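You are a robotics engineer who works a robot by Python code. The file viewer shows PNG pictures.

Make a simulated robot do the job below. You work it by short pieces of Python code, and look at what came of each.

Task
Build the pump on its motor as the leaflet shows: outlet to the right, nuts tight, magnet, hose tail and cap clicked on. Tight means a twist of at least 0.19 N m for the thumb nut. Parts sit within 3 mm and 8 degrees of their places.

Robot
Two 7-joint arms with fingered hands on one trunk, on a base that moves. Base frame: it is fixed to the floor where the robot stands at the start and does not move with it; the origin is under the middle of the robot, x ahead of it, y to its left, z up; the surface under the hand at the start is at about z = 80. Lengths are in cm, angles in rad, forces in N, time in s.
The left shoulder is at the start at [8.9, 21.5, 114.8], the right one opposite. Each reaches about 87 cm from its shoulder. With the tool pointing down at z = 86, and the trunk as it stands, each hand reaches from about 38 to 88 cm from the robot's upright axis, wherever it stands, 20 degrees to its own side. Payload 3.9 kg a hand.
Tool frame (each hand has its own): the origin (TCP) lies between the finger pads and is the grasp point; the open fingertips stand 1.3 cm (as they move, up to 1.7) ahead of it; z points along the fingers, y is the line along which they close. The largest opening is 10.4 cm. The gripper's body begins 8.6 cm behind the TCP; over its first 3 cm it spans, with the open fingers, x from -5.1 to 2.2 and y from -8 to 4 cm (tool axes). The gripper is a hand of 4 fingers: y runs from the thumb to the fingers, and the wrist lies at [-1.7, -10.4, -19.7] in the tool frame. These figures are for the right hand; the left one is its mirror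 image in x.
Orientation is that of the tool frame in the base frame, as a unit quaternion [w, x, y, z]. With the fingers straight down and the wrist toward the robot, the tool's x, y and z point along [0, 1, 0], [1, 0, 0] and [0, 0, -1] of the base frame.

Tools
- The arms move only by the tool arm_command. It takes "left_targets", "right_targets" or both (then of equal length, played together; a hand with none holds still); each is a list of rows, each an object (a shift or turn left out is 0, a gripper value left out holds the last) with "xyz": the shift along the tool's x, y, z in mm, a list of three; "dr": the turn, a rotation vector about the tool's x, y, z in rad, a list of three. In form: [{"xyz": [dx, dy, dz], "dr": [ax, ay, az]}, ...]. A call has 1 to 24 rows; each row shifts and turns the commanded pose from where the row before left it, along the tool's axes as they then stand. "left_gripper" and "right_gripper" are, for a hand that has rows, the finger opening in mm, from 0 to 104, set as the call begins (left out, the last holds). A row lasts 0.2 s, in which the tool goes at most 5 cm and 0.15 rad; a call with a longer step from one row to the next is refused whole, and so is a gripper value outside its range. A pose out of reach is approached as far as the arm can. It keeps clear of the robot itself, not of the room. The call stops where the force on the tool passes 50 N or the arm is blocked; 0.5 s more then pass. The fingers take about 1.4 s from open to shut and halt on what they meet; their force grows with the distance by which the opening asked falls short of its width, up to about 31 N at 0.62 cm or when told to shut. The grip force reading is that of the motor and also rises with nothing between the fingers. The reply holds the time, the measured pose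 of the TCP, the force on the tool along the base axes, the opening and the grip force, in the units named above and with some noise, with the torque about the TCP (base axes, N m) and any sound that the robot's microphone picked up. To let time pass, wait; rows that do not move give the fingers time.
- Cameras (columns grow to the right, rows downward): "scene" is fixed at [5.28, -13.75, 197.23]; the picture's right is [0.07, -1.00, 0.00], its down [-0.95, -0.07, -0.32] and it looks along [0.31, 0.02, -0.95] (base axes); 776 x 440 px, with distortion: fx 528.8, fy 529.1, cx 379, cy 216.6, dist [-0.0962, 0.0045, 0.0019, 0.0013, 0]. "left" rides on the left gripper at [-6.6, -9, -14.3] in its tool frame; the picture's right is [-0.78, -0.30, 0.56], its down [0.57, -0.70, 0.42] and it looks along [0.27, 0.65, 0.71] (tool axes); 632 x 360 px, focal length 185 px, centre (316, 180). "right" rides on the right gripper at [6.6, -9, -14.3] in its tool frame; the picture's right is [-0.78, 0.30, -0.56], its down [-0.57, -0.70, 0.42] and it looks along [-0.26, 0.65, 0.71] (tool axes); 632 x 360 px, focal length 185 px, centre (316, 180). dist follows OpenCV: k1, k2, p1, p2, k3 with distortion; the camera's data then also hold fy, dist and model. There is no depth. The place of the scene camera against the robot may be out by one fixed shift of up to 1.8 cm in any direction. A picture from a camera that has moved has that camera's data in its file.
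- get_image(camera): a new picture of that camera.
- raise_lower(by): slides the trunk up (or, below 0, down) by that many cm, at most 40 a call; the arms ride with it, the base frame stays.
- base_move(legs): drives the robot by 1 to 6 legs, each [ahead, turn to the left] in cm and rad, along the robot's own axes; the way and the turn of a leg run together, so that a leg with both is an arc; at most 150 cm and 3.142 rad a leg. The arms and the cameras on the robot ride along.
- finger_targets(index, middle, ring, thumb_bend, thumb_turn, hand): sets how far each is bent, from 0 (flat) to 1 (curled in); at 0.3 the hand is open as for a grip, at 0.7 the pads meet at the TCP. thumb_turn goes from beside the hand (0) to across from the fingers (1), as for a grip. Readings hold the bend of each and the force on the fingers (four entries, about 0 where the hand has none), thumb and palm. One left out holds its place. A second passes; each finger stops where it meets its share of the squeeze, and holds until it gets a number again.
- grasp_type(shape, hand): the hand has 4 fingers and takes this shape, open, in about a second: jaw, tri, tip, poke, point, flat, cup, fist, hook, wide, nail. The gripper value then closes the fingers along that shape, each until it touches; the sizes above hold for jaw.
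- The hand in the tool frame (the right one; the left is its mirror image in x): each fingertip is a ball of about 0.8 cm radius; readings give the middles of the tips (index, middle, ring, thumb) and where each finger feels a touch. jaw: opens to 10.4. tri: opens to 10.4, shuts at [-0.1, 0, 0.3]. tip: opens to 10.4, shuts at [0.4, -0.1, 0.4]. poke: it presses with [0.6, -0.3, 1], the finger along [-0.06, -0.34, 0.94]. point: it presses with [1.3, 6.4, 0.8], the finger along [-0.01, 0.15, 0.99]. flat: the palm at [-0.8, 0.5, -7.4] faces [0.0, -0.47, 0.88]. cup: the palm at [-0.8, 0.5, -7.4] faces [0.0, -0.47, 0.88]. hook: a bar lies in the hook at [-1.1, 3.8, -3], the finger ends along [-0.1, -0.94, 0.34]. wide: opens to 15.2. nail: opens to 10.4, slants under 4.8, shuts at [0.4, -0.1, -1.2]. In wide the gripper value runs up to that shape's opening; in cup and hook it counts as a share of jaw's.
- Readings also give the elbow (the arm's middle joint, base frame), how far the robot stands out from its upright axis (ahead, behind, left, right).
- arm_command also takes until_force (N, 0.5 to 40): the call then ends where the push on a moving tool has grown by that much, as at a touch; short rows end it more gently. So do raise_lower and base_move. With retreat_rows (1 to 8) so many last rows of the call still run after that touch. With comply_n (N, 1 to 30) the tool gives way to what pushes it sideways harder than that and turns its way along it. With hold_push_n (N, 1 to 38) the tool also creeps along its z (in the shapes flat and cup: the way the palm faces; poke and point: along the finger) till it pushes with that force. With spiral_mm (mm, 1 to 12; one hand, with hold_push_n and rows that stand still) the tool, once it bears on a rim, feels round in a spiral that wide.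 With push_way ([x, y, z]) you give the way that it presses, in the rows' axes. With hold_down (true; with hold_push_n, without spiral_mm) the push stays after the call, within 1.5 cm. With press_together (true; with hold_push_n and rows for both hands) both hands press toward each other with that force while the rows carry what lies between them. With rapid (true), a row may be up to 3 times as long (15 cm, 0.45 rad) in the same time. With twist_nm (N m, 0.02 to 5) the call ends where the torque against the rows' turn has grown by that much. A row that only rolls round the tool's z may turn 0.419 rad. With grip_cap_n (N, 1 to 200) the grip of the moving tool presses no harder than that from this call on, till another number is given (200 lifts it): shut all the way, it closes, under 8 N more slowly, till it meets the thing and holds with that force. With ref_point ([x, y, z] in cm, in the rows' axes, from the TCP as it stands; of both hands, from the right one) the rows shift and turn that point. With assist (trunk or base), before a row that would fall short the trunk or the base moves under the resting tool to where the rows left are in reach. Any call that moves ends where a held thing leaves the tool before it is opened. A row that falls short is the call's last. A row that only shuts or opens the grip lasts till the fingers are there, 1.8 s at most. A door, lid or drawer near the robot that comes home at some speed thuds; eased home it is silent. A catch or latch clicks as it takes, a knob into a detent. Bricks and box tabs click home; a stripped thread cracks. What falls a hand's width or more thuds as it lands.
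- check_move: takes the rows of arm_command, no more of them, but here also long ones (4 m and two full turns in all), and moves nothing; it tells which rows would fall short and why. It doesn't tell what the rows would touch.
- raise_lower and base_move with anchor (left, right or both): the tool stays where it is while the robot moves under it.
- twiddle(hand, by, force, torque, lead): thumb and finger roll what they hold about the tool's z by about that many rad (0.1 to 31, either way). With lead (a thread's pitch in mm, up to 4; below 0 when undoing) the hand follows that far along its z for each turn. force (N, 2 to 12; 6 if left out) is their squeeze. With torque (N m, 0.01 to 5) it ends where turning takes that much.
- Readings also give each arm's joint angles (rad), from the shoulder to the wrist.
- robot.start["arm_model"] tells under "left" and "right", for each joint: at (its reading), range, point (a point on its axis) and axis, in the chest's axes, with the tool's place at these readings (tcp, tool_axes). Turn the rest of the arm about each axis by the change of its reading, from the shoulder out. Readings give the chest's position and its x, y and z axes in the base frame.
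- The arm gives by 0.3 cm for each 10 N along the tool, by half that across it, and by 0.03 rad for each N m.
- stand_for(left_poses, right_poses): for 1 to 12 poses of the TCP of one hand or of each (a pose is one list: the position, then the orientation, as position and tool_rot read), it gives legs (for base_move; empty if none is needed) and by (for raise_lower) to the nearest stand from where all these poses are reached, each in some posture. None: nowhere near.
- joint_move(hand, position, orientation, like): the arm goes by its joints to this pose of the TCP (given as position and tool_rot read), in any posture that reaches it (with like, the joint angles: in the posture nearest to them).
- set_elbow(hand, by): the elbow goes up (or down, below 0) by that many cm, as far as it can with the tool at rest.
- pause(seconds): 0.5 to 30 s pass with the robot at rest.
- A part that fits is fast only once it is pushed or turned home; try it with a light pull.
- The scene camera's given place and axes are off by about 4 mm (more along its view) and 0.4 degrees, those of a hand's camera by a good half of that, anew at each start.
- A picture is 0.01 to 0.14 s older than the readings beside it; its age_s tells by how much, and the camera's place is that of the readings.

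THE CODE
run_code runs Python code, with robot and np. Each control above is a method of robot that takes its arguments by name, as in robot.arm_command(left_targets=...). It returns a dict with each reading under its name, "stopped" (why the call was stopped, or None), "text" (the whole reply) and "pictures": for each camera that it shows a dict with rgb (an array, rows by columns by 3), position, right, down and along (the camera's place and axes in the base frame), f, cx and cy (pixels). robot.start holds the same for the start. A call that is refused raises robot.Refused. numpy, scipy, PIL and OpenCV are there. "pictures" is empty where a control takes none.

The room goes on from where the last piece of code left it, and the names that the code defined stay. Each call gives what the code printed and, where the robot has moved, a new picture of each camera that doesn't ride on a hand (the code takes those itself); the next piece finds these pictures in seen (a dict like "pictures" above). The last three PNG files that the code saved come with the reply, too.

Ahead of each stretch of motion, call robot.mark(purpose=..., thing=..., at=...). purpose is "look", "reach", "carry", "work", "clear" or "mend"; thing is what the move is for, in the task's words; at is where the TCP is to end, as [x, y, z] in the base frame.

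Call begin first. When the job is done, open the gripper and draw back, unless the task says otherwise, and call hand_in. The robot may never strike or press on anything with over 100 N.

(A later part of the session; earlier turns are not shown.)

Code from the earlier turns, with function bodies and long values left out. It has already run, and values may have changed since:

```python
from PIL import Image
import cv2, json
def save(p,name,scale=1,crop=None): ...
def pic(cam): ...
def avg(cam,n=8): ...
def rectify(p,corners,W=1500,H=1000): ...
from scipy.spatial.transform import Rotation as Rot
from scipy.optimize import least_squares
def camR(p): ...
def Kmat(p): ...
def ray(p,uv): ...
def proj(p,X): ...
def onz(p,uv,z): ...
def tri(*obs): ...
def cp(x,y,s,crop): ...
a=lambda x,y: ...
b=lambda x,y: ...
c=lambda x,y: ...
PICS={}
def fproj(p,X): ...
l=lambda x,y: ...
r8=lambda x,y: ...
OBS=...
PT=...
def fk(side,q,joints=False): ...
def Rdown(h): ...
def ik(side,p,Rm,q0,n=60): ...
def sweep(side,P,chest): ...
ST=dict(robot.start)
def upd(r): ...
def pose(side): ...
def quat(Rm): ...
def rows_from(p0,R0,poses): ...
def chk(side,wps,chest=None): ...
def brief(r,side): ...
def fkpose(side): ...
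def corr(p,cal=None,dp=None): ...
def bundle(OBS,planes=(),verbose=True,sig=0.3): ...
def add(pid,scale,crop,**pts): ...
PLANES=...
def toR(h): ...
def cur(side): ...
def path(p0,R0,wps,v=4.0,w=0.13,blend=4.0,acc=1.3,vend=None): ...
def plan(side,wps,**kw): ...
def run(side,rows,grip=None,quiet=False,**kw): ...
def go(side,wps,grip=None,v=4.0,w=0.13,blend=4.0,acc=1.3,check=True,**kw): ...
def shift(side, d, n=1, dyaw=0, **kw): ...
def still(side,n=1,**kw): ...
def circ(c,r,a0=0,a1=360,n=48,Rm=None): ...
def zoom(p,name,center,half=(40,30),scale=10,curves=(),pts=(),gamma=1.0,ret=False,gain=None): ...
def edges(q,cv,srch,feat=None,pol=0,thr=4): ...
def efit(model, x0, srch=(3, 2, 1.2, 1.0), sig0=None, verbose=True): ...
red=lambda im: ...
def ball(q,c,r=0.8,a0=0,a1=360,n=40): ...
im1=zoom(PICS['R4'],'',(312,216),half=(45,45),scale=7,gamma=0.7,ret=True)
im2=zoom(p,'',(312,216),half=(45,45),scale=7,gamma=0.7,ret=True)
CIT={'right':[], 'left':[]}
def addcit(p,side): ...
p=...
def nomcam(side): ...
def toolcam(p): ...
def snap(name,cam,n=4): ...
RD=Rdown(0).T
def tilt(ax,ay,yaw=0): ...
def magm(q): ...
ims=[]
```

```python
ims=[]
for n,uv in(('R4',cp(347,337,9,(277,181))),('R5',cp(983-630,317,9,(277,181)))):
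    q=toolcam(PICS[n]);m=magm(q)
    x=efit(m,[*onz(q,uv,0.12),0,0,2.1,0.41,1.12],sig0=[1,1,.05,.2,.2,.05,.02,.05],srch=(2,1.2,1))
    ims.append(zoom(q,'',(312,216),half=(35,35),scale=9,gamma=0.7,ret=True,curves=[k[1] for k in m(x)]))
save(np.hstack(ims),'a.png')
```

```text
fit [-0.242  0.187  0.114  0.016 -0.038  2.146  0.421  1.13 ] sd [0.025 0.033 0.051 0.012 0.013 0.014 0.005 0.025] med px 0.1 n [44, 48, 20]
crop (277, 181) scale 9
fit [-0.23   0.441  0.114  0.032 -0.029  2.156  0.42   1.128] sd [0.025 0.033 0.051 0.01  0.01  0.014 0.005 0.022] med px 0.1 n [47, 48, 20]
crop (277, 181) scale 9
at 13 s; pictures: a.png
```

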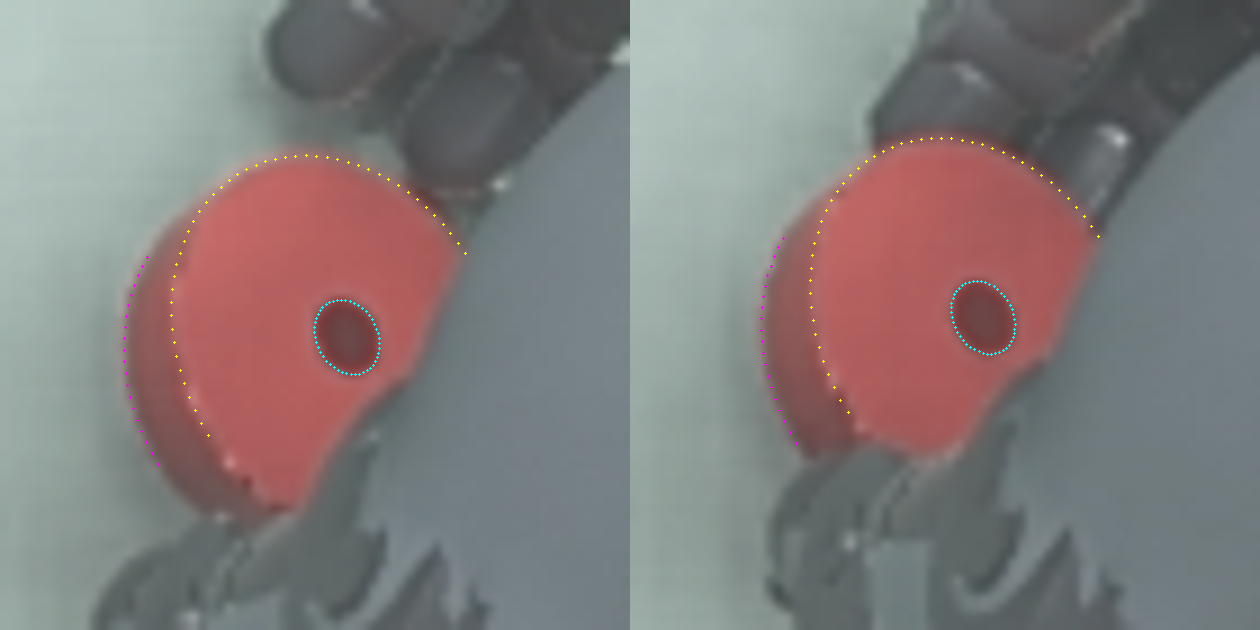

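```python
robot.mark(purpose='reach',thing='magnet',at=[55.2,-59.5,81.3])
r=upd(robot.finger_targets(ring=0.0,hand='right'));brief(r,'right');print(ST['right_fingertips'],ST['right_bend'],ST['right_shape'])
print([k for k in r if 'touch' in k or 'feel' in k], r['text'][-900:])
p=snap('R6','right');save(p,'a.png',3,(200,100,450,300))
```

```text
[right] t=14.6 stop=None p=[ 55.21 -59.49  81.26] h=0.00 zax=[ 0.  0. -1.] F=[0.7, 0.5, 0.6] M=[0.02, -0.02, 0.02] w=3.47 gf=19.3 ff=[10.3, 9.6, 0.0, 0.0, 18.3, 0.0]
[[0.89, 2.31, 0.47], [-1.08, 2.28, 0.41], [-2.97, -0.32, -4.03], [-0.05, -2.63, 0.26]] [0.58, 0.58, 0.87, 0.59, 1.0] fingers
['right_touch'] 3, 137.43]
right_position: [55.21, -59.49, 81.26]
right_tool_rot: [0.0, 0.707, 0.707, 0.0]
right_wrist_force: [0.7, 0.5, 0.6]
right_mean force: [0.18, 0.0, 0.54]
right_moment: [0.02, -0.02, 0.02]
right_grip_width: 3.47
right_finger_force: 19.3
right_shape: fingers
right_bend: [0.58, 0.58, 0.87, 0.59, 1.0]
right_finger forces: [10.3, 9.6, 0.0, 0.0, 18.3, 0.0]
right_fingertips: [[0.89, 2.31, 0.47], [-1.08, 2.28, 0.41], [-2.97, -0.32, -4.03], [-0.05, -2.63, 0.26]]
right_touch: [[0.74, 1.81, 0.52], [-0.93, 1.87, 0.45], -, [-0.08, -2.15, 0.32]]
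right_joint angles: [0.866, 0.86, -0.627, 0.358, 1.578, -0.754, -0.66]
right_elbow: [19.54, -39.83, 113.34]
trunk travel left (down, up): [-67.6, 26.4]
robot x, y, heading: [-10.14, -0.24, 0.0]
stands out: [71.3, 23.5, 34.2, 66.0]
chest position: [-9.97, -0.05, 122.27]
chest axes: [[1.0, 0.0004, -0.0002], [-0.0004, 1.0, 0.0001], [0.0002, -0.0001, 1.0]]
at 15 s; pictures: scene, a.png
```

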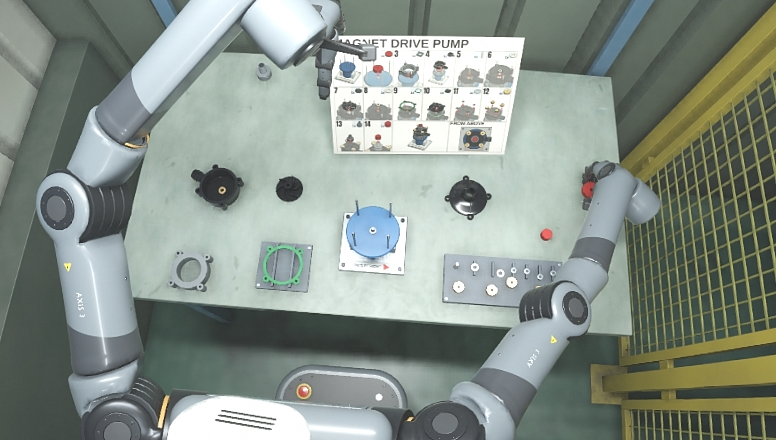

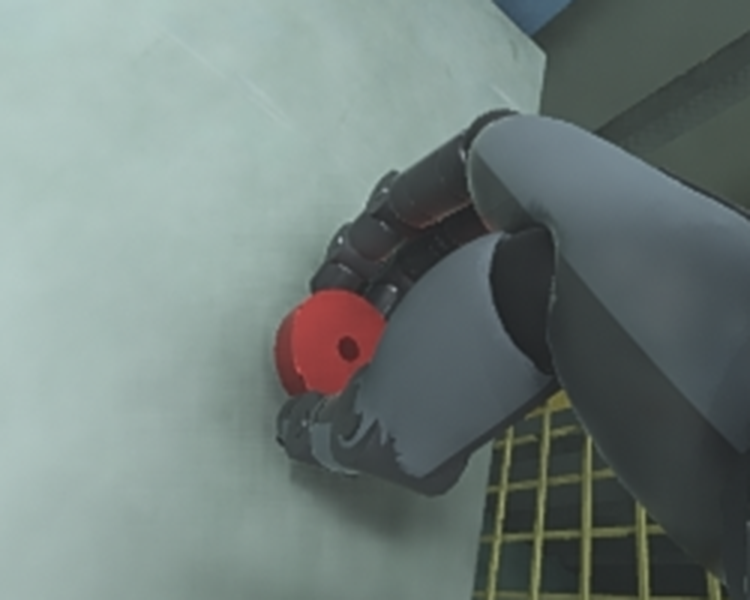

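```python
def brief(r,side):
    p,Rm=cur(side)
    h=np.degrees(np.arctan2(Rm[1,1],Rm[0,1]))
    print(f"[{side}] t={ST['clock']} p={p.round(2)} h={h:.1f} zax={Rm[:2,2]} F={r.get(side+'_mean force',ST[side+'_wrist_force'])} M={ST[side+'_moment']} w={ST[side+'_grip_width']} gf={ST[side+'_finger_force']} ff={ST[side+'_finger forces']}")
    if side+'_touch' in r: print('   touch',r[side+'_touch'])
    known=('left_','right_','clock','trunk travel','robot x','stands out','chest ')
    ex=[x for x in r['text'].split('\n') if not x.startswith(known)]
    if ex: print('   >>',' | '.join(ex))
    elif r['stopped']: print('   stop',r['stopped'])
MC=np.array([38.83,-8.267])
robot.mark(purpose='carry',thing='magnet',at=[38.85,-8.25,91.6])
wps=[(55.0,-59.2,88,0),(48,-45,101,15),(40,-16,103.5,70),(38.85,-8.25,103,90),(38.85,-8.25,101,90)]
print(chk('right',wps+[(38.85,-8.25,91.5,90)]))
go('right',wps)
print(ST['right_bend'],ST['right_fingertips'],ST['right_joint angles'])
p=snap('R7','right');snap('L3','left');snap('S3','scene');save(p,'a.png',2);save(PICS['L3'],'b.png',5,(400,190,632,360))
```

```text
every row is in reach
[right] t=19.1 p=[ 38.98  -8.38 100.93] h=89.8 zax=[ 0.002 -0.002] F=[0.6, 0.2, -1.1] M=[-0.02, 0.01, 0.05] w=3.43 gf=18.2 ff=[8.7, 9.5, 0.0, 0.0, 18.0, 0.1]
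   touch [[0.61, 1.75, 0.3], [-1.12, 1.82, 0.38], None, [0.02, -2.03, 0.32]]
   >> right joints allow a turn about the tool's z of: [2.967, -2.793]
[0.59, 0.58, 0.82, 0.6, 1.0] [[0.91, 2.22, 0.38], [-1.08, 2.28, 0.41], [-3.03, 0.17, -3.28], [-0.05, -2.63, 0.26]] [0.794, 1.045, -0.679, 2.087, 1.677, -1.248, -0.527]
at 19 s; pictures: scene, a.png, b.png
```

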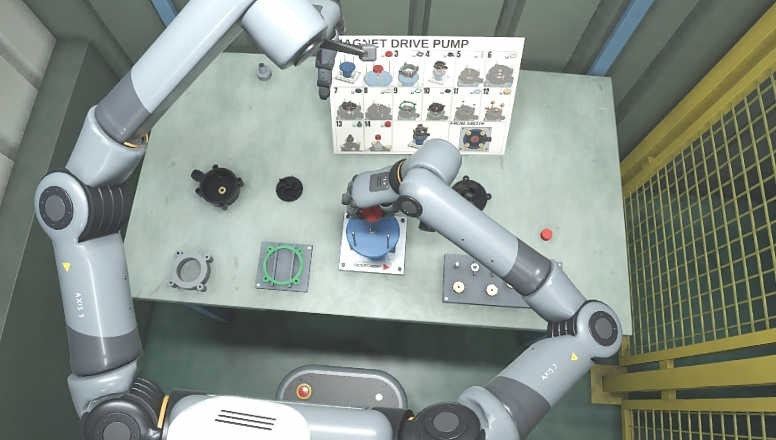

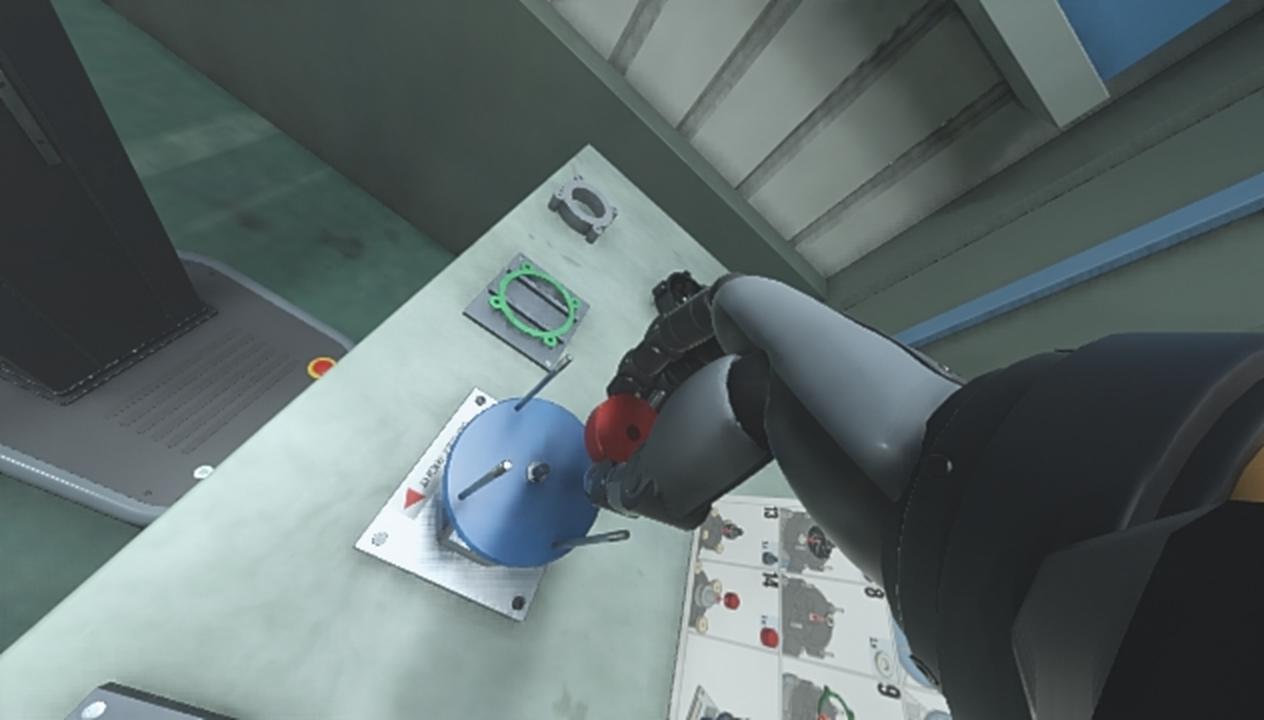

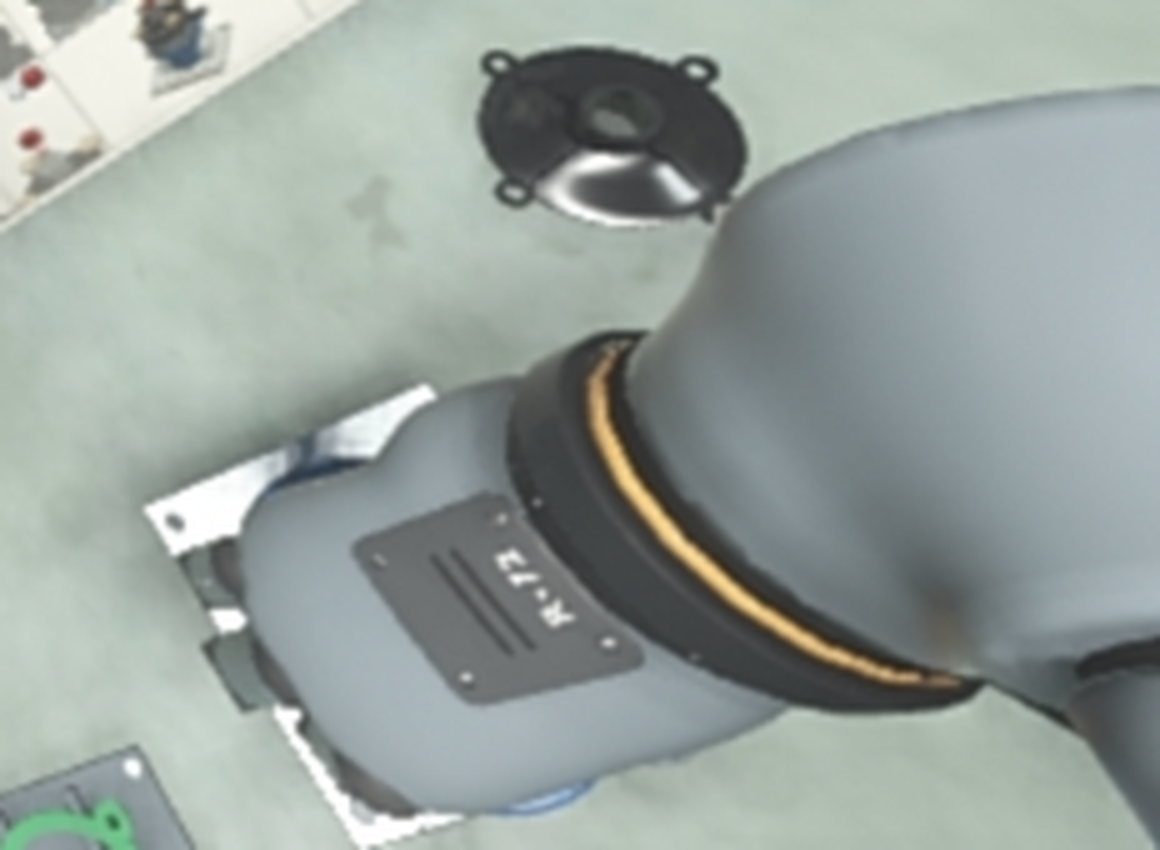

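```python
save(PICS['R7'],'a.png',8,(170,165,330,320))
save(PICS['S3'],'b.png',12,(335,170,415,280))
save(PICS['R7'],'c.png',9,(225,75,365,195))
```

```text
at 19 s; pictures: a.png, b.png, c.png
```

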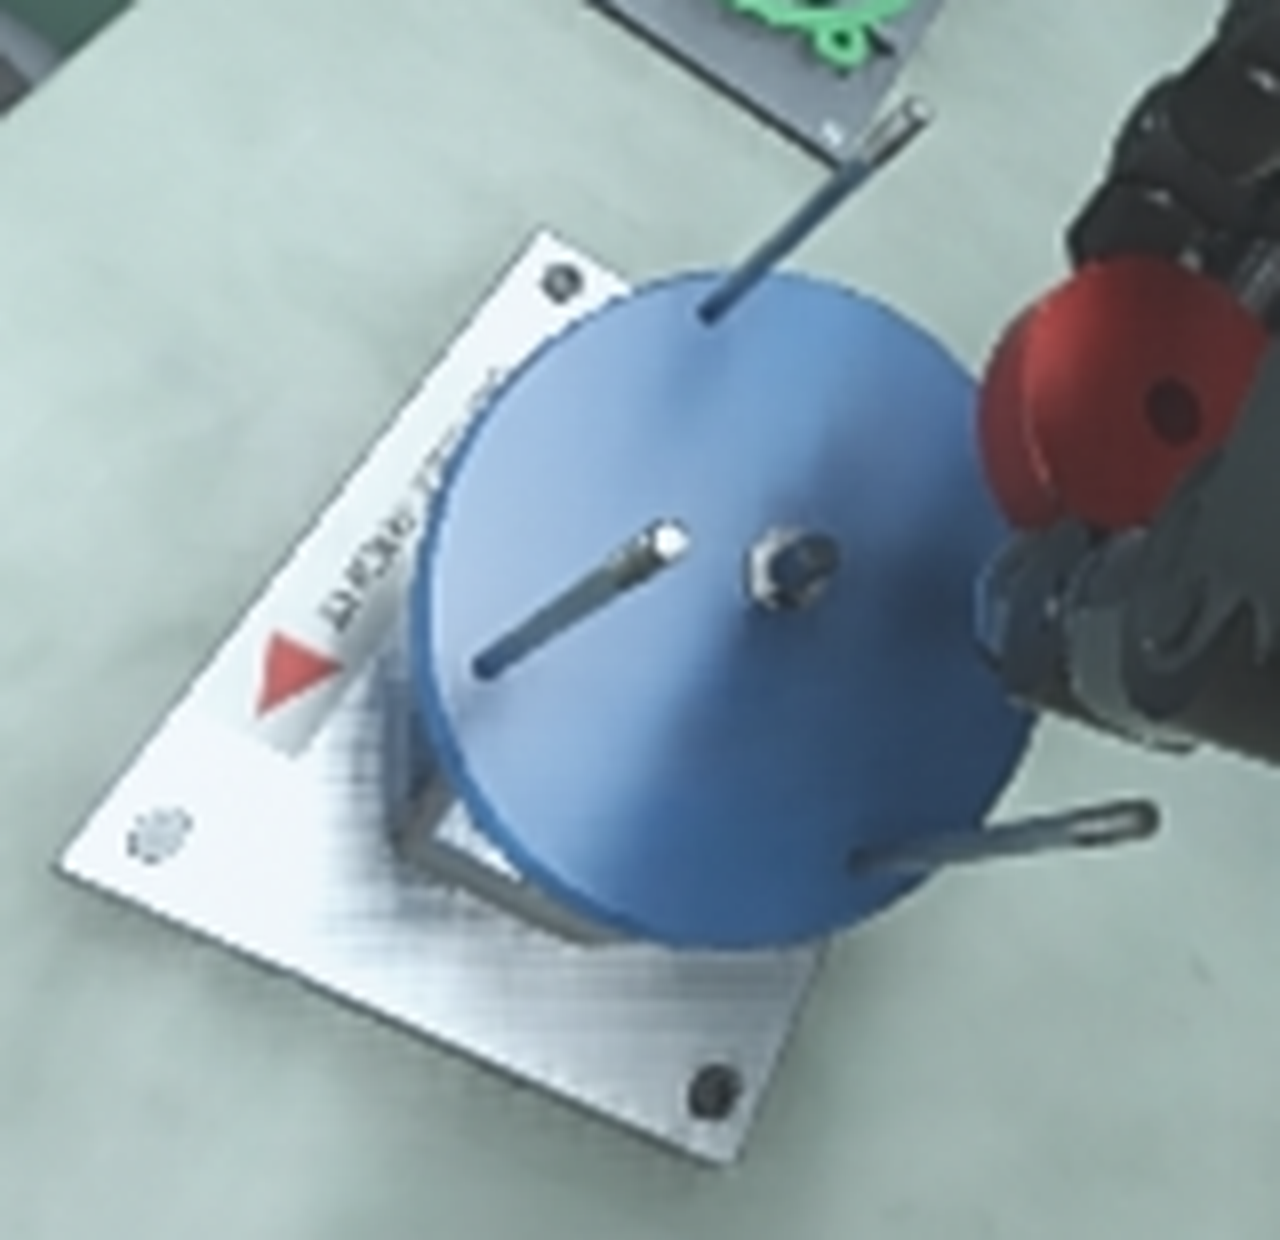

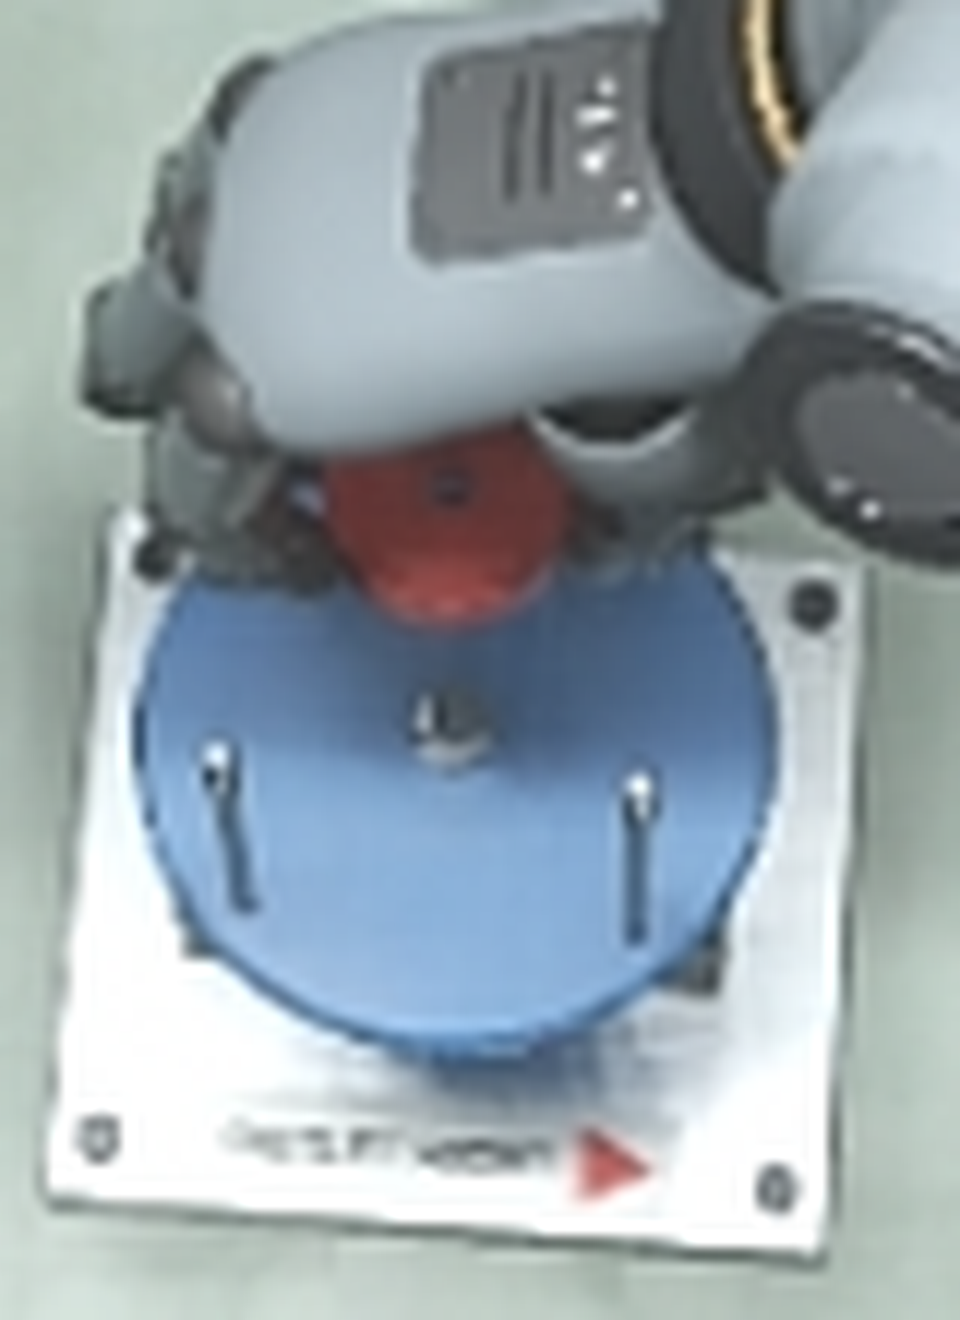

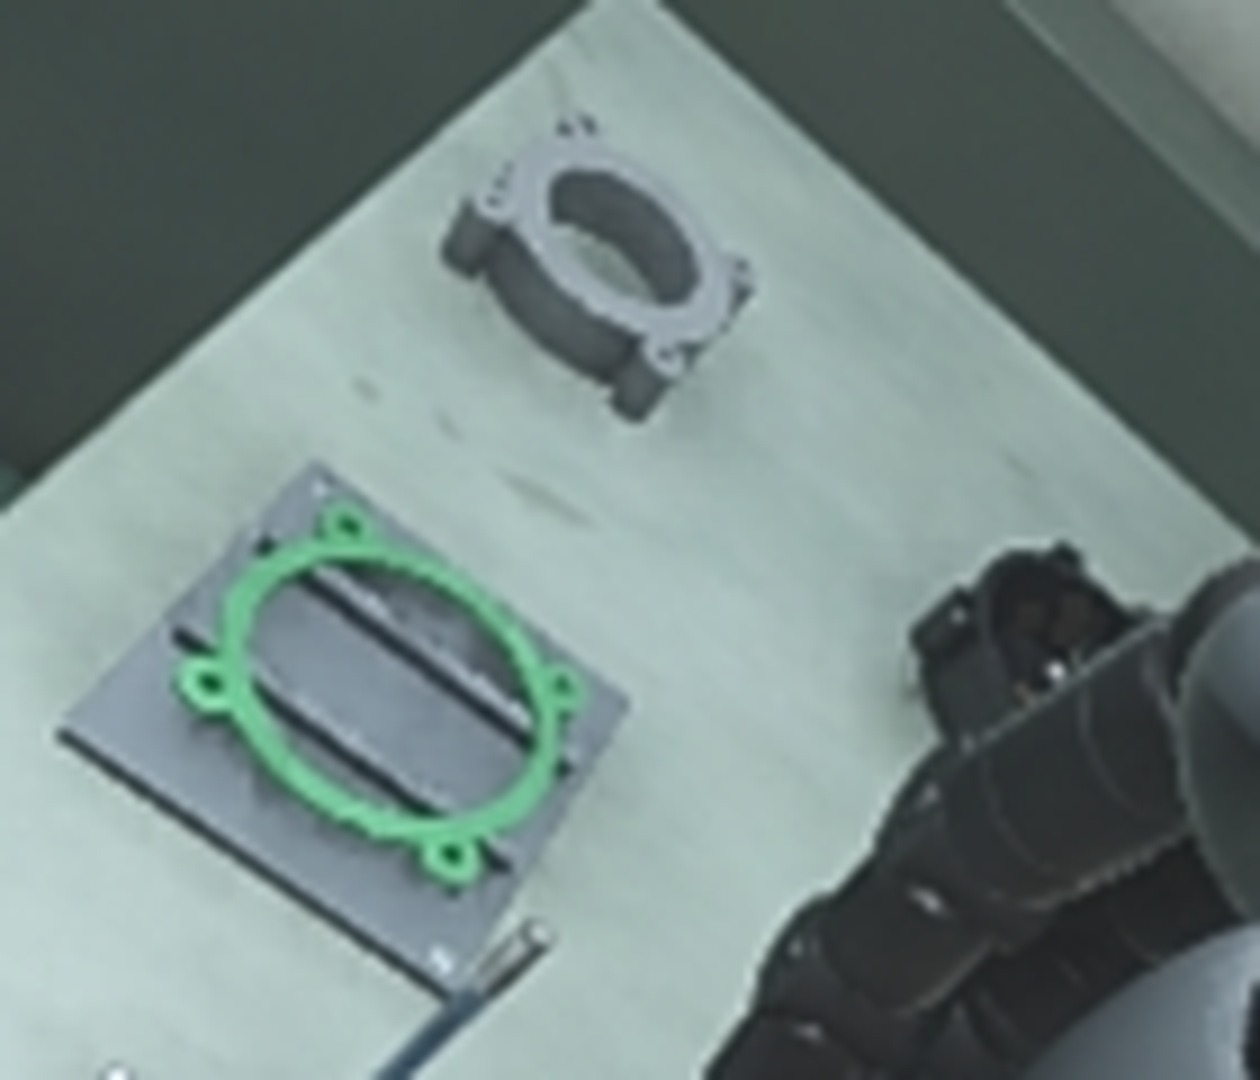

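```python
add('R7',8,(170,165),boltSW=(562,283),boltSE=(159,835),boltNE=(713,1092),sSWb=(708,314),sSWt=(917,110),sSEb=(485,668),sSEt=(670,540),sNEb=(858,863),sNEt=(1141,818),shaftTop=(814,552),gscrewNE=(833,135),magh=(1172,411))
add('R7',9,(225,75),gNE=(451,854),gSE=(210,682),gSW=(348,524),gNW=(561,685),gscrewSW=(321,487))
add('S2',10,(160,155),gNW=(1100,938),gSE=(1361,1258),gSW=(1057,1235))
add('S3',12,(335,170),magh=(451,484),sSEt=(639,787),sSWt=(216,756))
OBS[:]=[o for o in OBS if not(o[0]=='S0' and o[1] in('sSEt','sSWt'))]
OBS+=[('R7','screwBL',(46.6,354.8))]
PLANES+=[['gNE','gNW','gSE','gSW'],['gscrewNE','gscrewSW']]
bundle(OBS,PLANES)
for k in PT:
    if k[0] in 'sgm':print(k,PT[k].round(2),end='; ')
p0,R0=cur('right');print('\nmagnet hole in tool',R0.T@(PT['magh']-p0))
print('motor centre',np.mean([PT['s'+k+'b'] for k in('NE','NW','SE','SW')],0))
```

```text
scene [-1.07  -0.399 -0.849] [-6.306  4.812 -0.457] sd [0.29  0.3   0.357] [2.574 2.638 2.696]
left [0.08  0.105 0.085] [ 0.304 -0.011 -1.304] sd [0.178 0.162 0.185] [2.578 2.709 2.583]
right [ 0.079  0.14  -0.261] [-1.022 -2.237  2.004] sd [0.128 0.127 0.183] [2.218 2.095 2.407]
L0:0.09 L2:0.15 R0:0.14 R1:0.20 R7:0.13 S0:0.17 S2:0.06 S3:0.21
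sNEb [ 42.15 -11.71  89.81]; sNEt [ 42.14 -11.72  98.54]; sNWb [42.16 -4.78 89.8 ]; sSEb [ 35.26 -11.68  89.8 ]; screwBL [ 26.88 -25.39  81.31]; screwTR [ 36.4  -50.95  81.31]; shaftTop [38.67 -8.24 91.5 ]; gNE [35.18  8.32 81.85]; gscrewNE [36.49  6.47 80.5 ]; sNWt [42.16 -4.79 98.54]; sSEt [ 35.28 -11.68  98.54]; sSWb [35.26 -4.76 89.8 ]; gNW [35.17 15.27 81.85]; gSE [28.27  8.35 81.85]; gSW [28.24 15.28 81.85]; gscrewSW [26.92 17.06 80.5 ]; magh [ 39.35  -8.3  101.28]; sSWt [35.27 -4.75 98.55]; 
magnet hole in tool [-0.369  0.08  -0.356]
motor centre [38.71  -8.233 89.804]
at 19 s; pictures: none, as the robot has not moved
```

```python
r=upd(robot.finger_targets(ring=0.0,hand='right'));brief(r,'right');print(ST['right_fingertips'],ST['right_bend'],ST['right_shape'])
```

```text
[right] t=20.4 p=[ 39.01  -8.37 100.98] h=89.7 zax=[ 0.003 -0.002] F=[0.11, -0.04, -0.73] M=[0.01, -0.02, 0.04] w=3.36 gf=17.7 ff=[8.6, 9.7, 0.1, 0.1, 18.4, 0.0]
   touch [[0.46, 1.89, 0.34], [-1.11, 1.82, 0.43], None, [-0.04, -1.98, 0.33]]
[[0.91, 2.22, 0.38], [-1.08, 2.28, 0.41], [-3.09, 1.82, -1.71], [-0.05, -2.63, 0.26]] [0.59, 0.58, 0.71, 0.6, 1.0] fingers
at 20 s; pictures: scene
```

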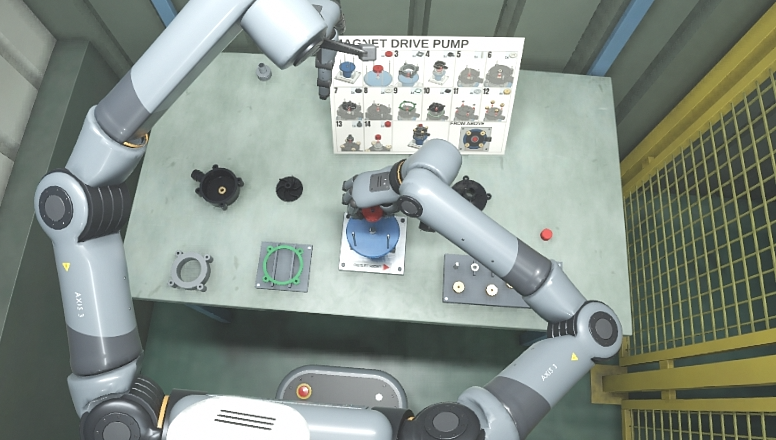

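```python
for i in range(3):
    r=upd(robot.finger_targets(ring=0.0,hand='right'));print(ST['clock'],ST['right_fingertips'][2],ST['right_bend'],ST['right_finger forces'])
    if ST['right_bend'][2]<0.3:break
snap('L4','left');snap('S4','scene')
save(np.hstack([np.array(Image.fromarray(PICS['S4']['rgb']).crop((325,165,405,245)).resize((720,720),Image.BICUBIC)),np.array(Image.fromarray(PICS['L4']['rgb']).crop((410,265,505,360)).resize((720,720),Image.BICUBIC))]),'a.png')
```

```text
21.7 [-3.36, 4.59, -0.73] [0.59, 0.58, 0.42, 0.6, 1.0] [8.8, 9.8, 0.0, 0.0, 18.9, 0.0]
22.8 [-3.6, 7.12, -1.0] [0.59, 0.58, 0.22, 0.57, 1.0] [8.6, 9.4, 0.0, 0.0, 18.3, 0.1]
at 23 s; pictures: scene, a.png
```

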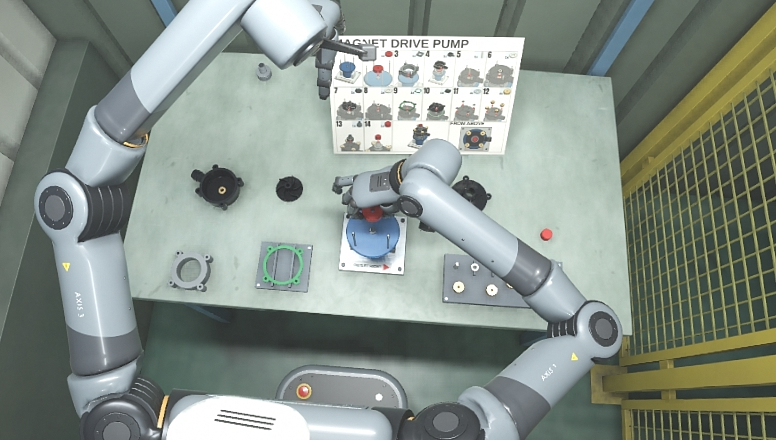

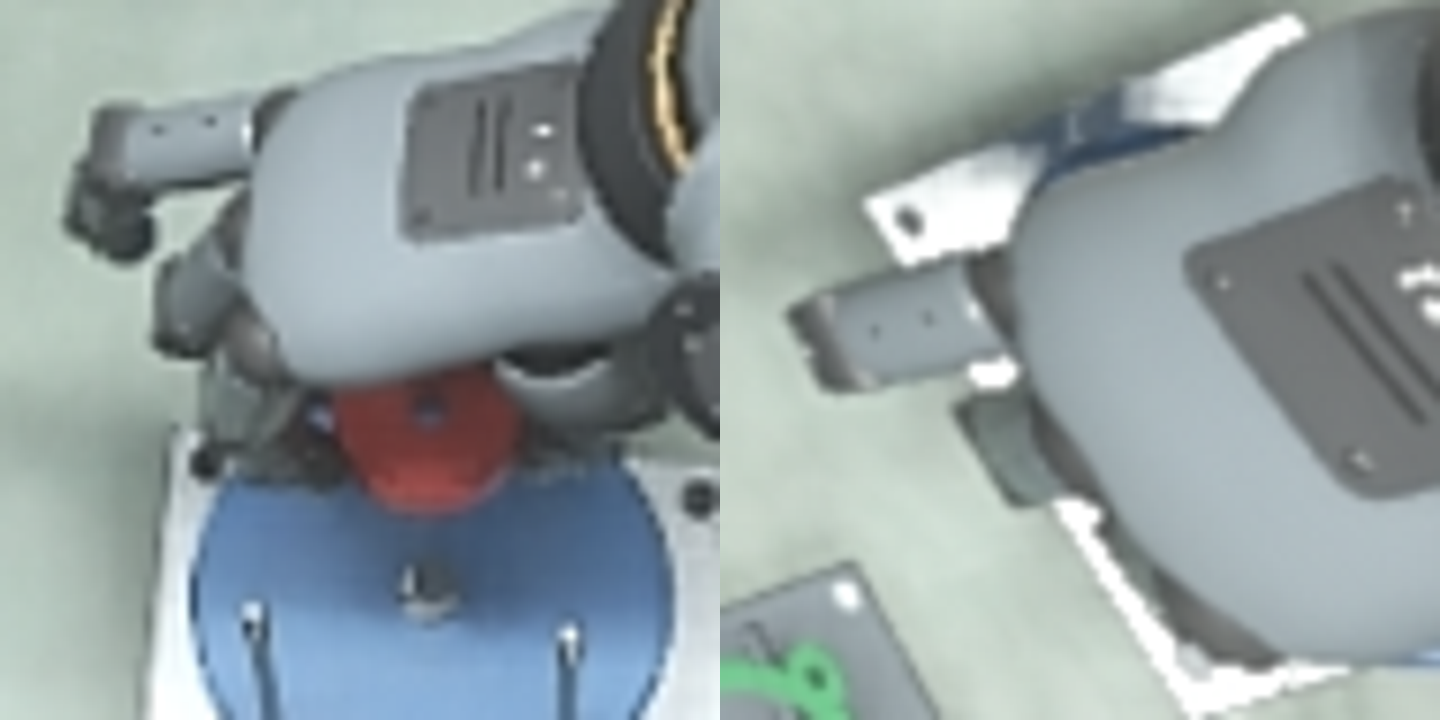

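```python
p0,R0=cur('right');qs,ql=corr(PICS['S4']),corr(PICS['L4'])
for s_,l_ in (((158,130),(155,330)),((209,120),(208,318)),((420,215),(641,460)),((424,103),(503,280)),((160,345),(290,495)),((100,108),(68,318))):
    X,e=tri((qs,cp(*s_,9,(325,165))),(ql,cp(*l_,720/95,(410,265))));print(R0.T@(X-p0),e)
```

```text
[-3.694  5.799 -6.877] [0.007 0.007]
[-3.584  4.67  -7.87 ] [0.008 0.008]
[ -0.36   -0.031 -11.637] [0.028 0.028]
[ -2.741   0.044 -11.576] [0.079 0.079]
[-0.458  5.724 -2.845] [0.016 0.016]
[-4.365  7.217 -6.26 ] [0.1 0.1]
at 23 s; pictures: none, as the robot has not moved
```

```python
r=upd(robot.finger_targets(ring=0.0,hand='right'));print(ST['right_fingertips'][2],ST['right_bend'])
hole=np.array([-0.37,0.08,-0.36]);MC=np.array([38.70,-8.235])
tgt=np.r_[MC,0]-Rdown(96)@hole
go('right',[(tgt[0],tgt[1],98.5,96),(tgt[0],tgt[1],93.3,96)],v=1.0,until_force=4,blend=1)
snap('R8','right');snap('S5','scene')
ims=[zoom(PICS['R8'],'',(312,216),half=(60,60),scale=6,gamma=0.7,ret=True),zoom(PICS['S5'],'',[38.7,-8.2,93],half=(30,30),scale=12,gamma=0.7,ret=True)]
save(np.hstack(ims),'a.png')
```

```text
[-3.73, 8.21, -1.48] [0.59, 0.58, 0.14, 0.56, 1.0]
[right] t=27.3 p=[38.26 -8.33 93.3 ] h=96.1 zax=[ 0.002 -0.002] F=[1.2, 0.3, -0.2] M=[0.0, 0.02, 0.0] w=3.36 gf=17.8 ff=[8.2, 9.4, 0.0, 0.0, 18.1, 0.0]
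   touch [[0.45, 2.0, 0.46], [-1.06, 1.77, 0.36], None, [-0.04, -1.99, 0.32]]
   >> right joints allow a turn about the tool's z of: [2.269, -2.793]
crop (252, 156) scale 6
crop (342, 196) scale 12
at 27 s; pictures: scene, a.png
```

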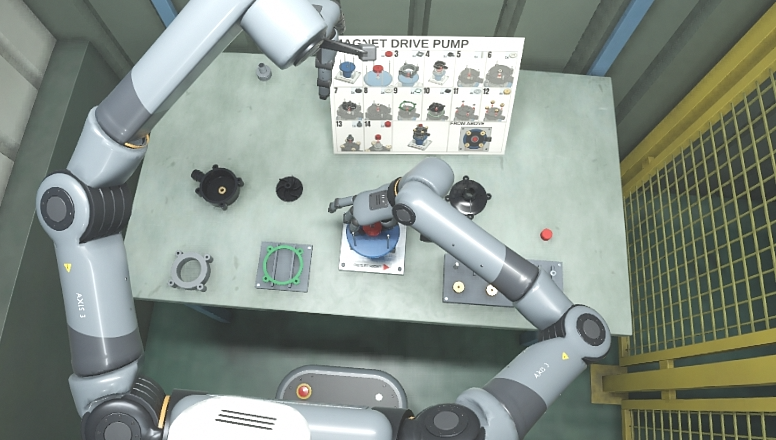

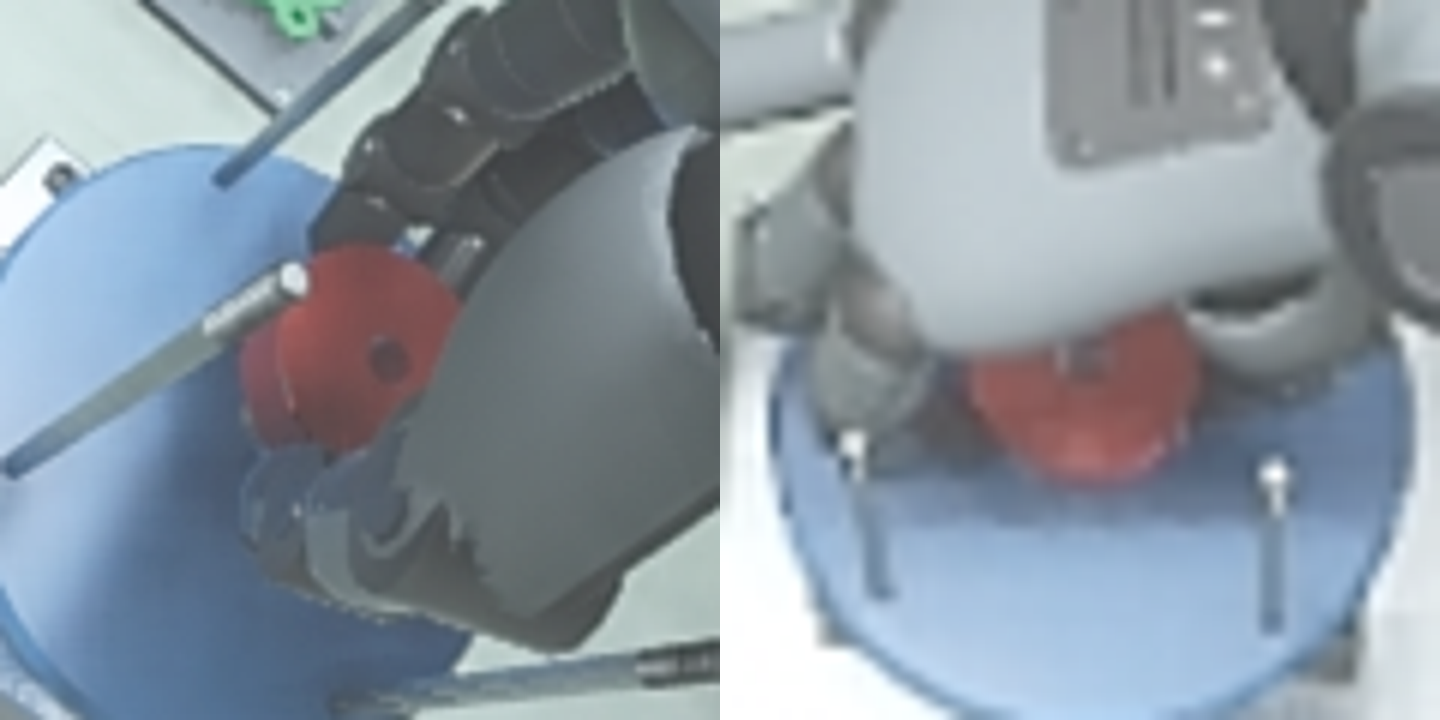

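```python
def pnp(p,pts,sig=0.3,verbose=True):
    X=np.array([PT[k] if isinstance(k,str) else k for k,_ in pts]);U=np.array([u for _,u in pts])
    s=least_squares(lambda d:np.r_[(fproj(corr(p,None,d),X)-U).ravel()/sig,d/np.array([.06]*3+[.002]*3)],np.zeros(6),x_scale=[.06]*3+[.002]*3)
    p['dp']=s.x
    if verbose:print('pnp',s.x[:3],s.x[3:]*1000,'res',(s.fun[:-6]*sig).round(1))
    return corr(p)
z=lambda x,y:cp(x,y,6,(252,156))
pts=[('sSWb',z(221,181)),('sSEb',z(13,470)),('sSEt',z(292,279)),('gscrewNE',z(281,97)),('gNE',z(298,16))]
OBS+=[('R8',k,u) for k,u in pts]
q=pnp(PICS['R8'],pts);qs=corr(PICS['S5'])
X,e=tri((q,z(387,360)),(qs,cp(1085-720,356,12,(342,196))));print(X,e,cur('right')[1].T@(X-cur('right')[0]))
def m(x):
    Rm=tilt(x[3],x[4]);c=x[:3]
    return [(q,circ(c,x[5],55,160,Rm=Rm),{}),(q,circ(c,x[6],Rm=Rm),{}),(q,circ(c,x[5],190,235,20,Rm=Rm),{}),(qs,circ(c,x[5],95,270,Rm=Rm),{'feat':lambda im:im[...,0]-im[...,1]})]
x=efit(m,[*X,0,0,2.08,0.405],sig0=[1,1,1,.03,.03,.02,.01],srch=(1.5,1))
ims=[zoom(PICS['R8'],'',(312,216),half=(30,30),scale=10,gamma=0.7,ret=True,curves=[k[1] for k in m(x)[:3]]),zoom(PICS['S5'],'',[38.7,-8.2,93],half=(15,15),scale=20,gamma=0.7,ret=True,curves=[m(x)[3][1],m(x)[1][1]])]
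save(np.hstack(ims),'a.png')
```

```text
pnp [0.117 0.097 0.072] [-1.973 -3.643 -0.495] res [ 0.1  0.   0.3 -0.6 -0.1  0.6  0.2 -0.3 -0.2  0.1]
[38.689 -8.189 93.57 ] [0.038 0.038] [-0.441  0.096 -0.273]
fit [38.679 -8.22  93.589 -0.021 -0.038  2.08   0.366] sd [0.016 0.02  0.033 0.011 0.013 0.01  0.009] med px 0.18 n [43, 48, 15, 48]
crop (282, 186) scale 10
crop (357, 211) scale 20
at 27 s; pictures: a.png
```

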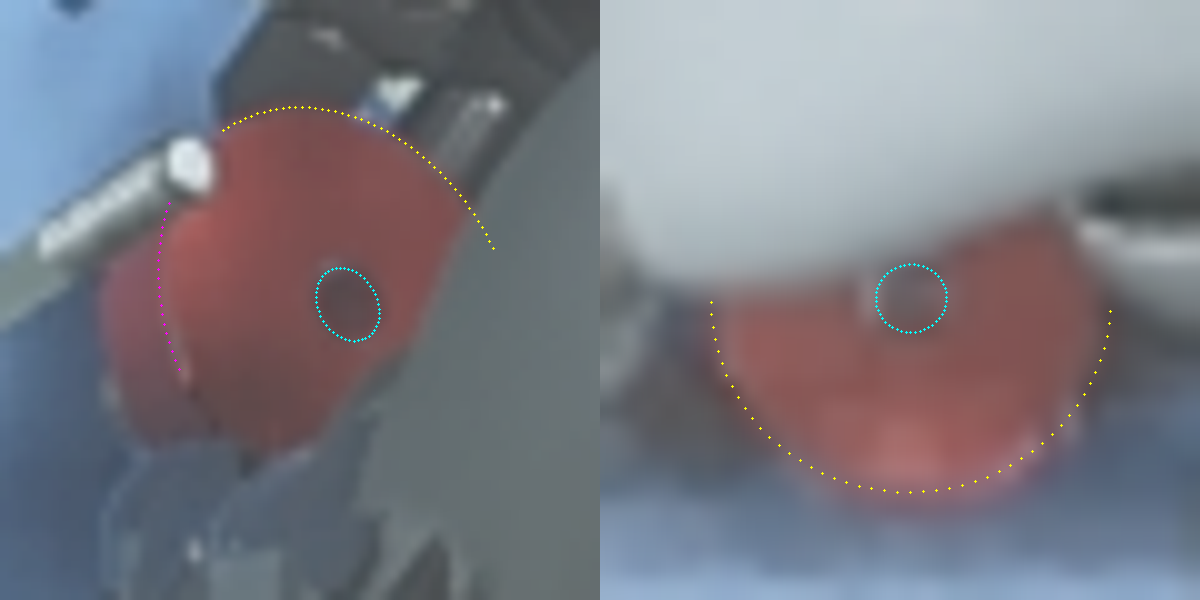

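```python
robot.mark(purpose='work',thing='magnet',at=[38.28,-8.36,91.3])
r=shift('right',[0.02,-0.03,-2.4],n=12,until_force=5)
```

```text
[right] t=29.1 p=[38.27 -8.38 92.49] h=96.1 zax=[ 0.001 -0.002] F=[0.1, -0.4, -4.6] M=[0.01, 0.03, -0.03] w=3.37 gf=17.5 ff=[8.7, 9.2, 0.0, 0.0, 18.0, 0.1]
   touch [[0.48, 1.86, 0.43], [-1.1, 1.84, 0.35], None, [0.01, -1.99, 0.29]]
   >> right joints allow a turn about the tool's z of: [2.269, -2.793] | stopped in row 7 (right hand): the force on the tool changed by as much as was asked; the commanded pose now lies on the row's line, as far along as the tool got
at 29 s; pictures: scene
```

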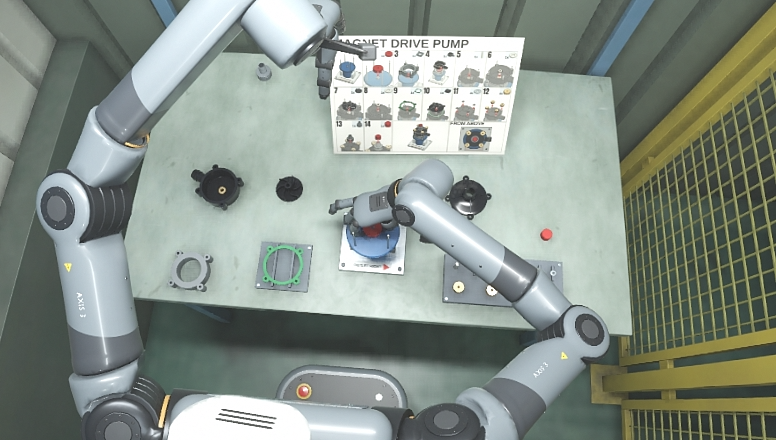

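```python
r=shift('right',[0,0,-1.8],n=9,until_force=22)
snap('R9','right')
save(zoom(PICS['R9'],'',(312,216),half=(60,50),scale=6,gamma=0.7,ret=True),'a.png')
```

```text
[right] t=31.4 p=[38.23 -8.29 91.52] h=96.2 zax=[0.014 0.001] F=[-1.9, -2.4, 14.7] M=[0.0, -0.2, 0.09] w=3.31 gf=21.2 ff=[9.1, 9.6, 2.2, 0.1, 21.7, 0.1]
   touch [[0.52, 1.81, 0.38], [-1.13, 1.78, 0.33], [-4.0, 3.12, -7.23], [0.15, -1.98, 0.34]]
   >> right joints allow a turn about the tool's z of: [2.269, -2.793] | heard: snap
crop (252, 166) scale 6
at 31 s; pictures: scene, a.png
```

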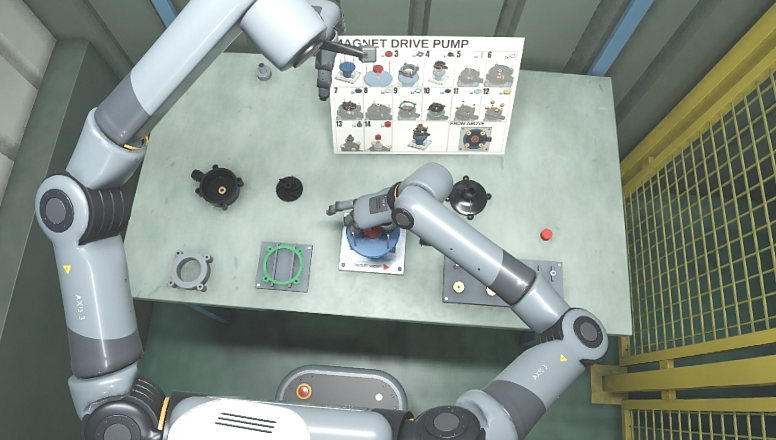

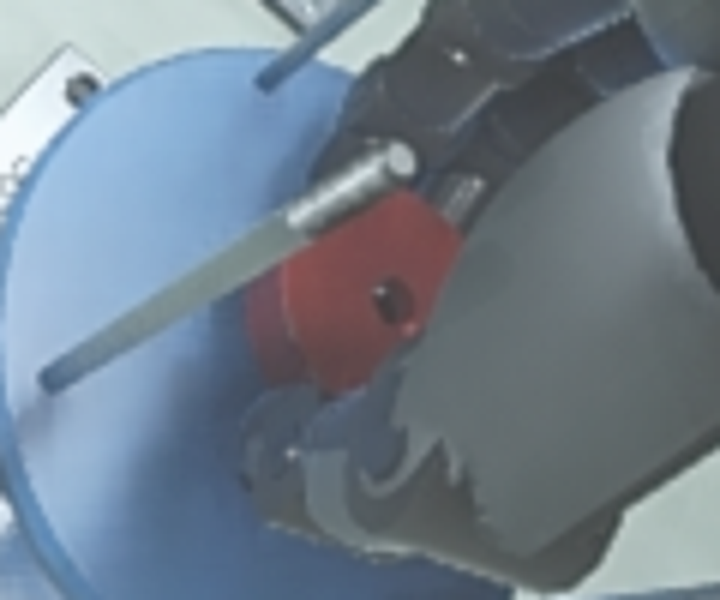

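```python
r=shift('right',[0,0,0.7],n=3)
```

```text
[right] t=32.5 p=[38.27 -8.21 91.61] h=96.4 zax=[ 0.008 -0.003] F=[-1.8, -1.2, 4.3] M=[0.02, -0.12, 0.13] w=3.31 gf=20.5 ff=[9.1, 9.5, 2.0, 0.0, 19.8, 0.1]
   touch [[0.46, 1.81, 0.38], [-1.15, 1.84, 0.24], [-4.0, 3.02, -7.23], [0.16, -1.98, 0.3]]
   >> right joints allow a turn about the tool's z of: [2.269, -2.793]
at 33 s; pictures: scene
```

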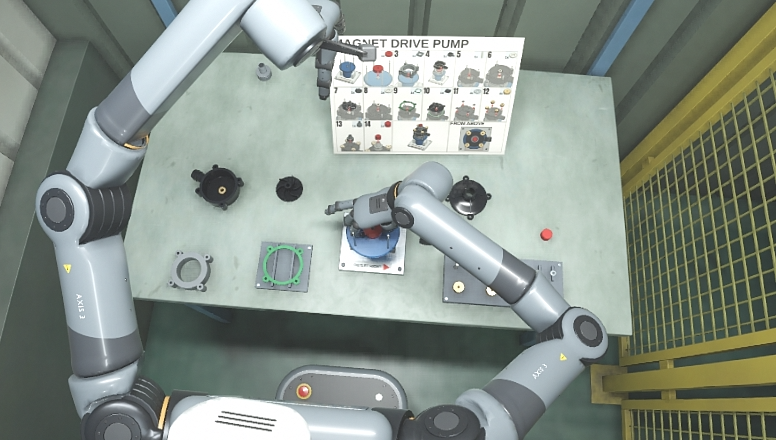

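```python
r=shift('right',[0,0,0.65],n=3)
```

```text
[right] t=33.4 p=[38.37 -8.41 91.84] h=96.2 zax=[ 0.003 -0.003] F=[-2.8, 0.3, -8.2] M=[-0.01, -0.15, 0.12] w=3.31 gf=18.5 ff=[9.0, 9.1, 2.1, 0.0, 17.4, 0.0]
   touch [[0.46, 1.82, 0.41], [-1.1, 1.79, 0.33], [-3.92, 3.12, -7.06], [0.2, -1.93, 0.33]]
   >> right joints allow a turn about the tool's z of: [2.269, -2.793]
at 33 s; pictures: scene
```

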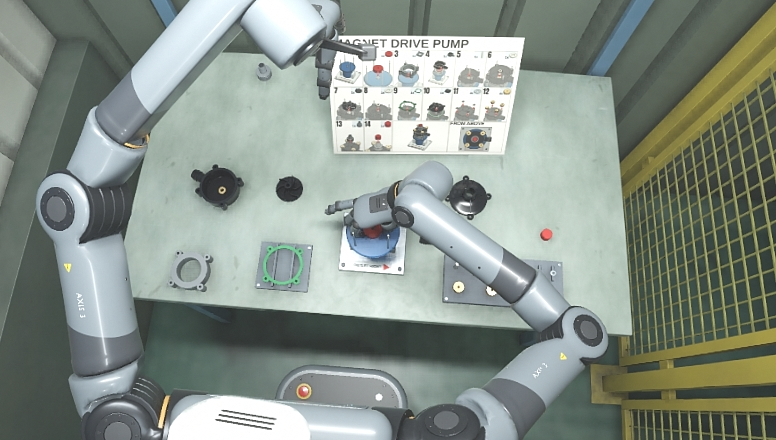

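```python
robot.mark(purpose='clear',thing='magnet',at=[38.3,-8.4,103])
r=upd(robot.finger_targets(index=0.47,middle=0.47,thumb_bend=0.47,hand='right'));brief(r,'right');print(ST['right_fingertips'],ST['right_bend'])
```

```text
[right] t=34.6 p=[38.31 -8.26 92.12] h=96.2 zax=[-0.001 -0.002] F=[-0.62, -0.15, -1.59] M=[0.0, -0.04, -0.03] w=6.16 gf=0.1 ff=[0.0, 0.0, 0.1, 0.0, 0.0, 0.0]
[[1.01, 3.73, 0.42], [-1.11, 3.68, 0.43], [-3.93, 9.61, -2.27], [-0.09, -3.92, 0.32]] [0.47, 0.47, 0.01, 0.49, 1.0]
at 35 s; pictures: scene
```

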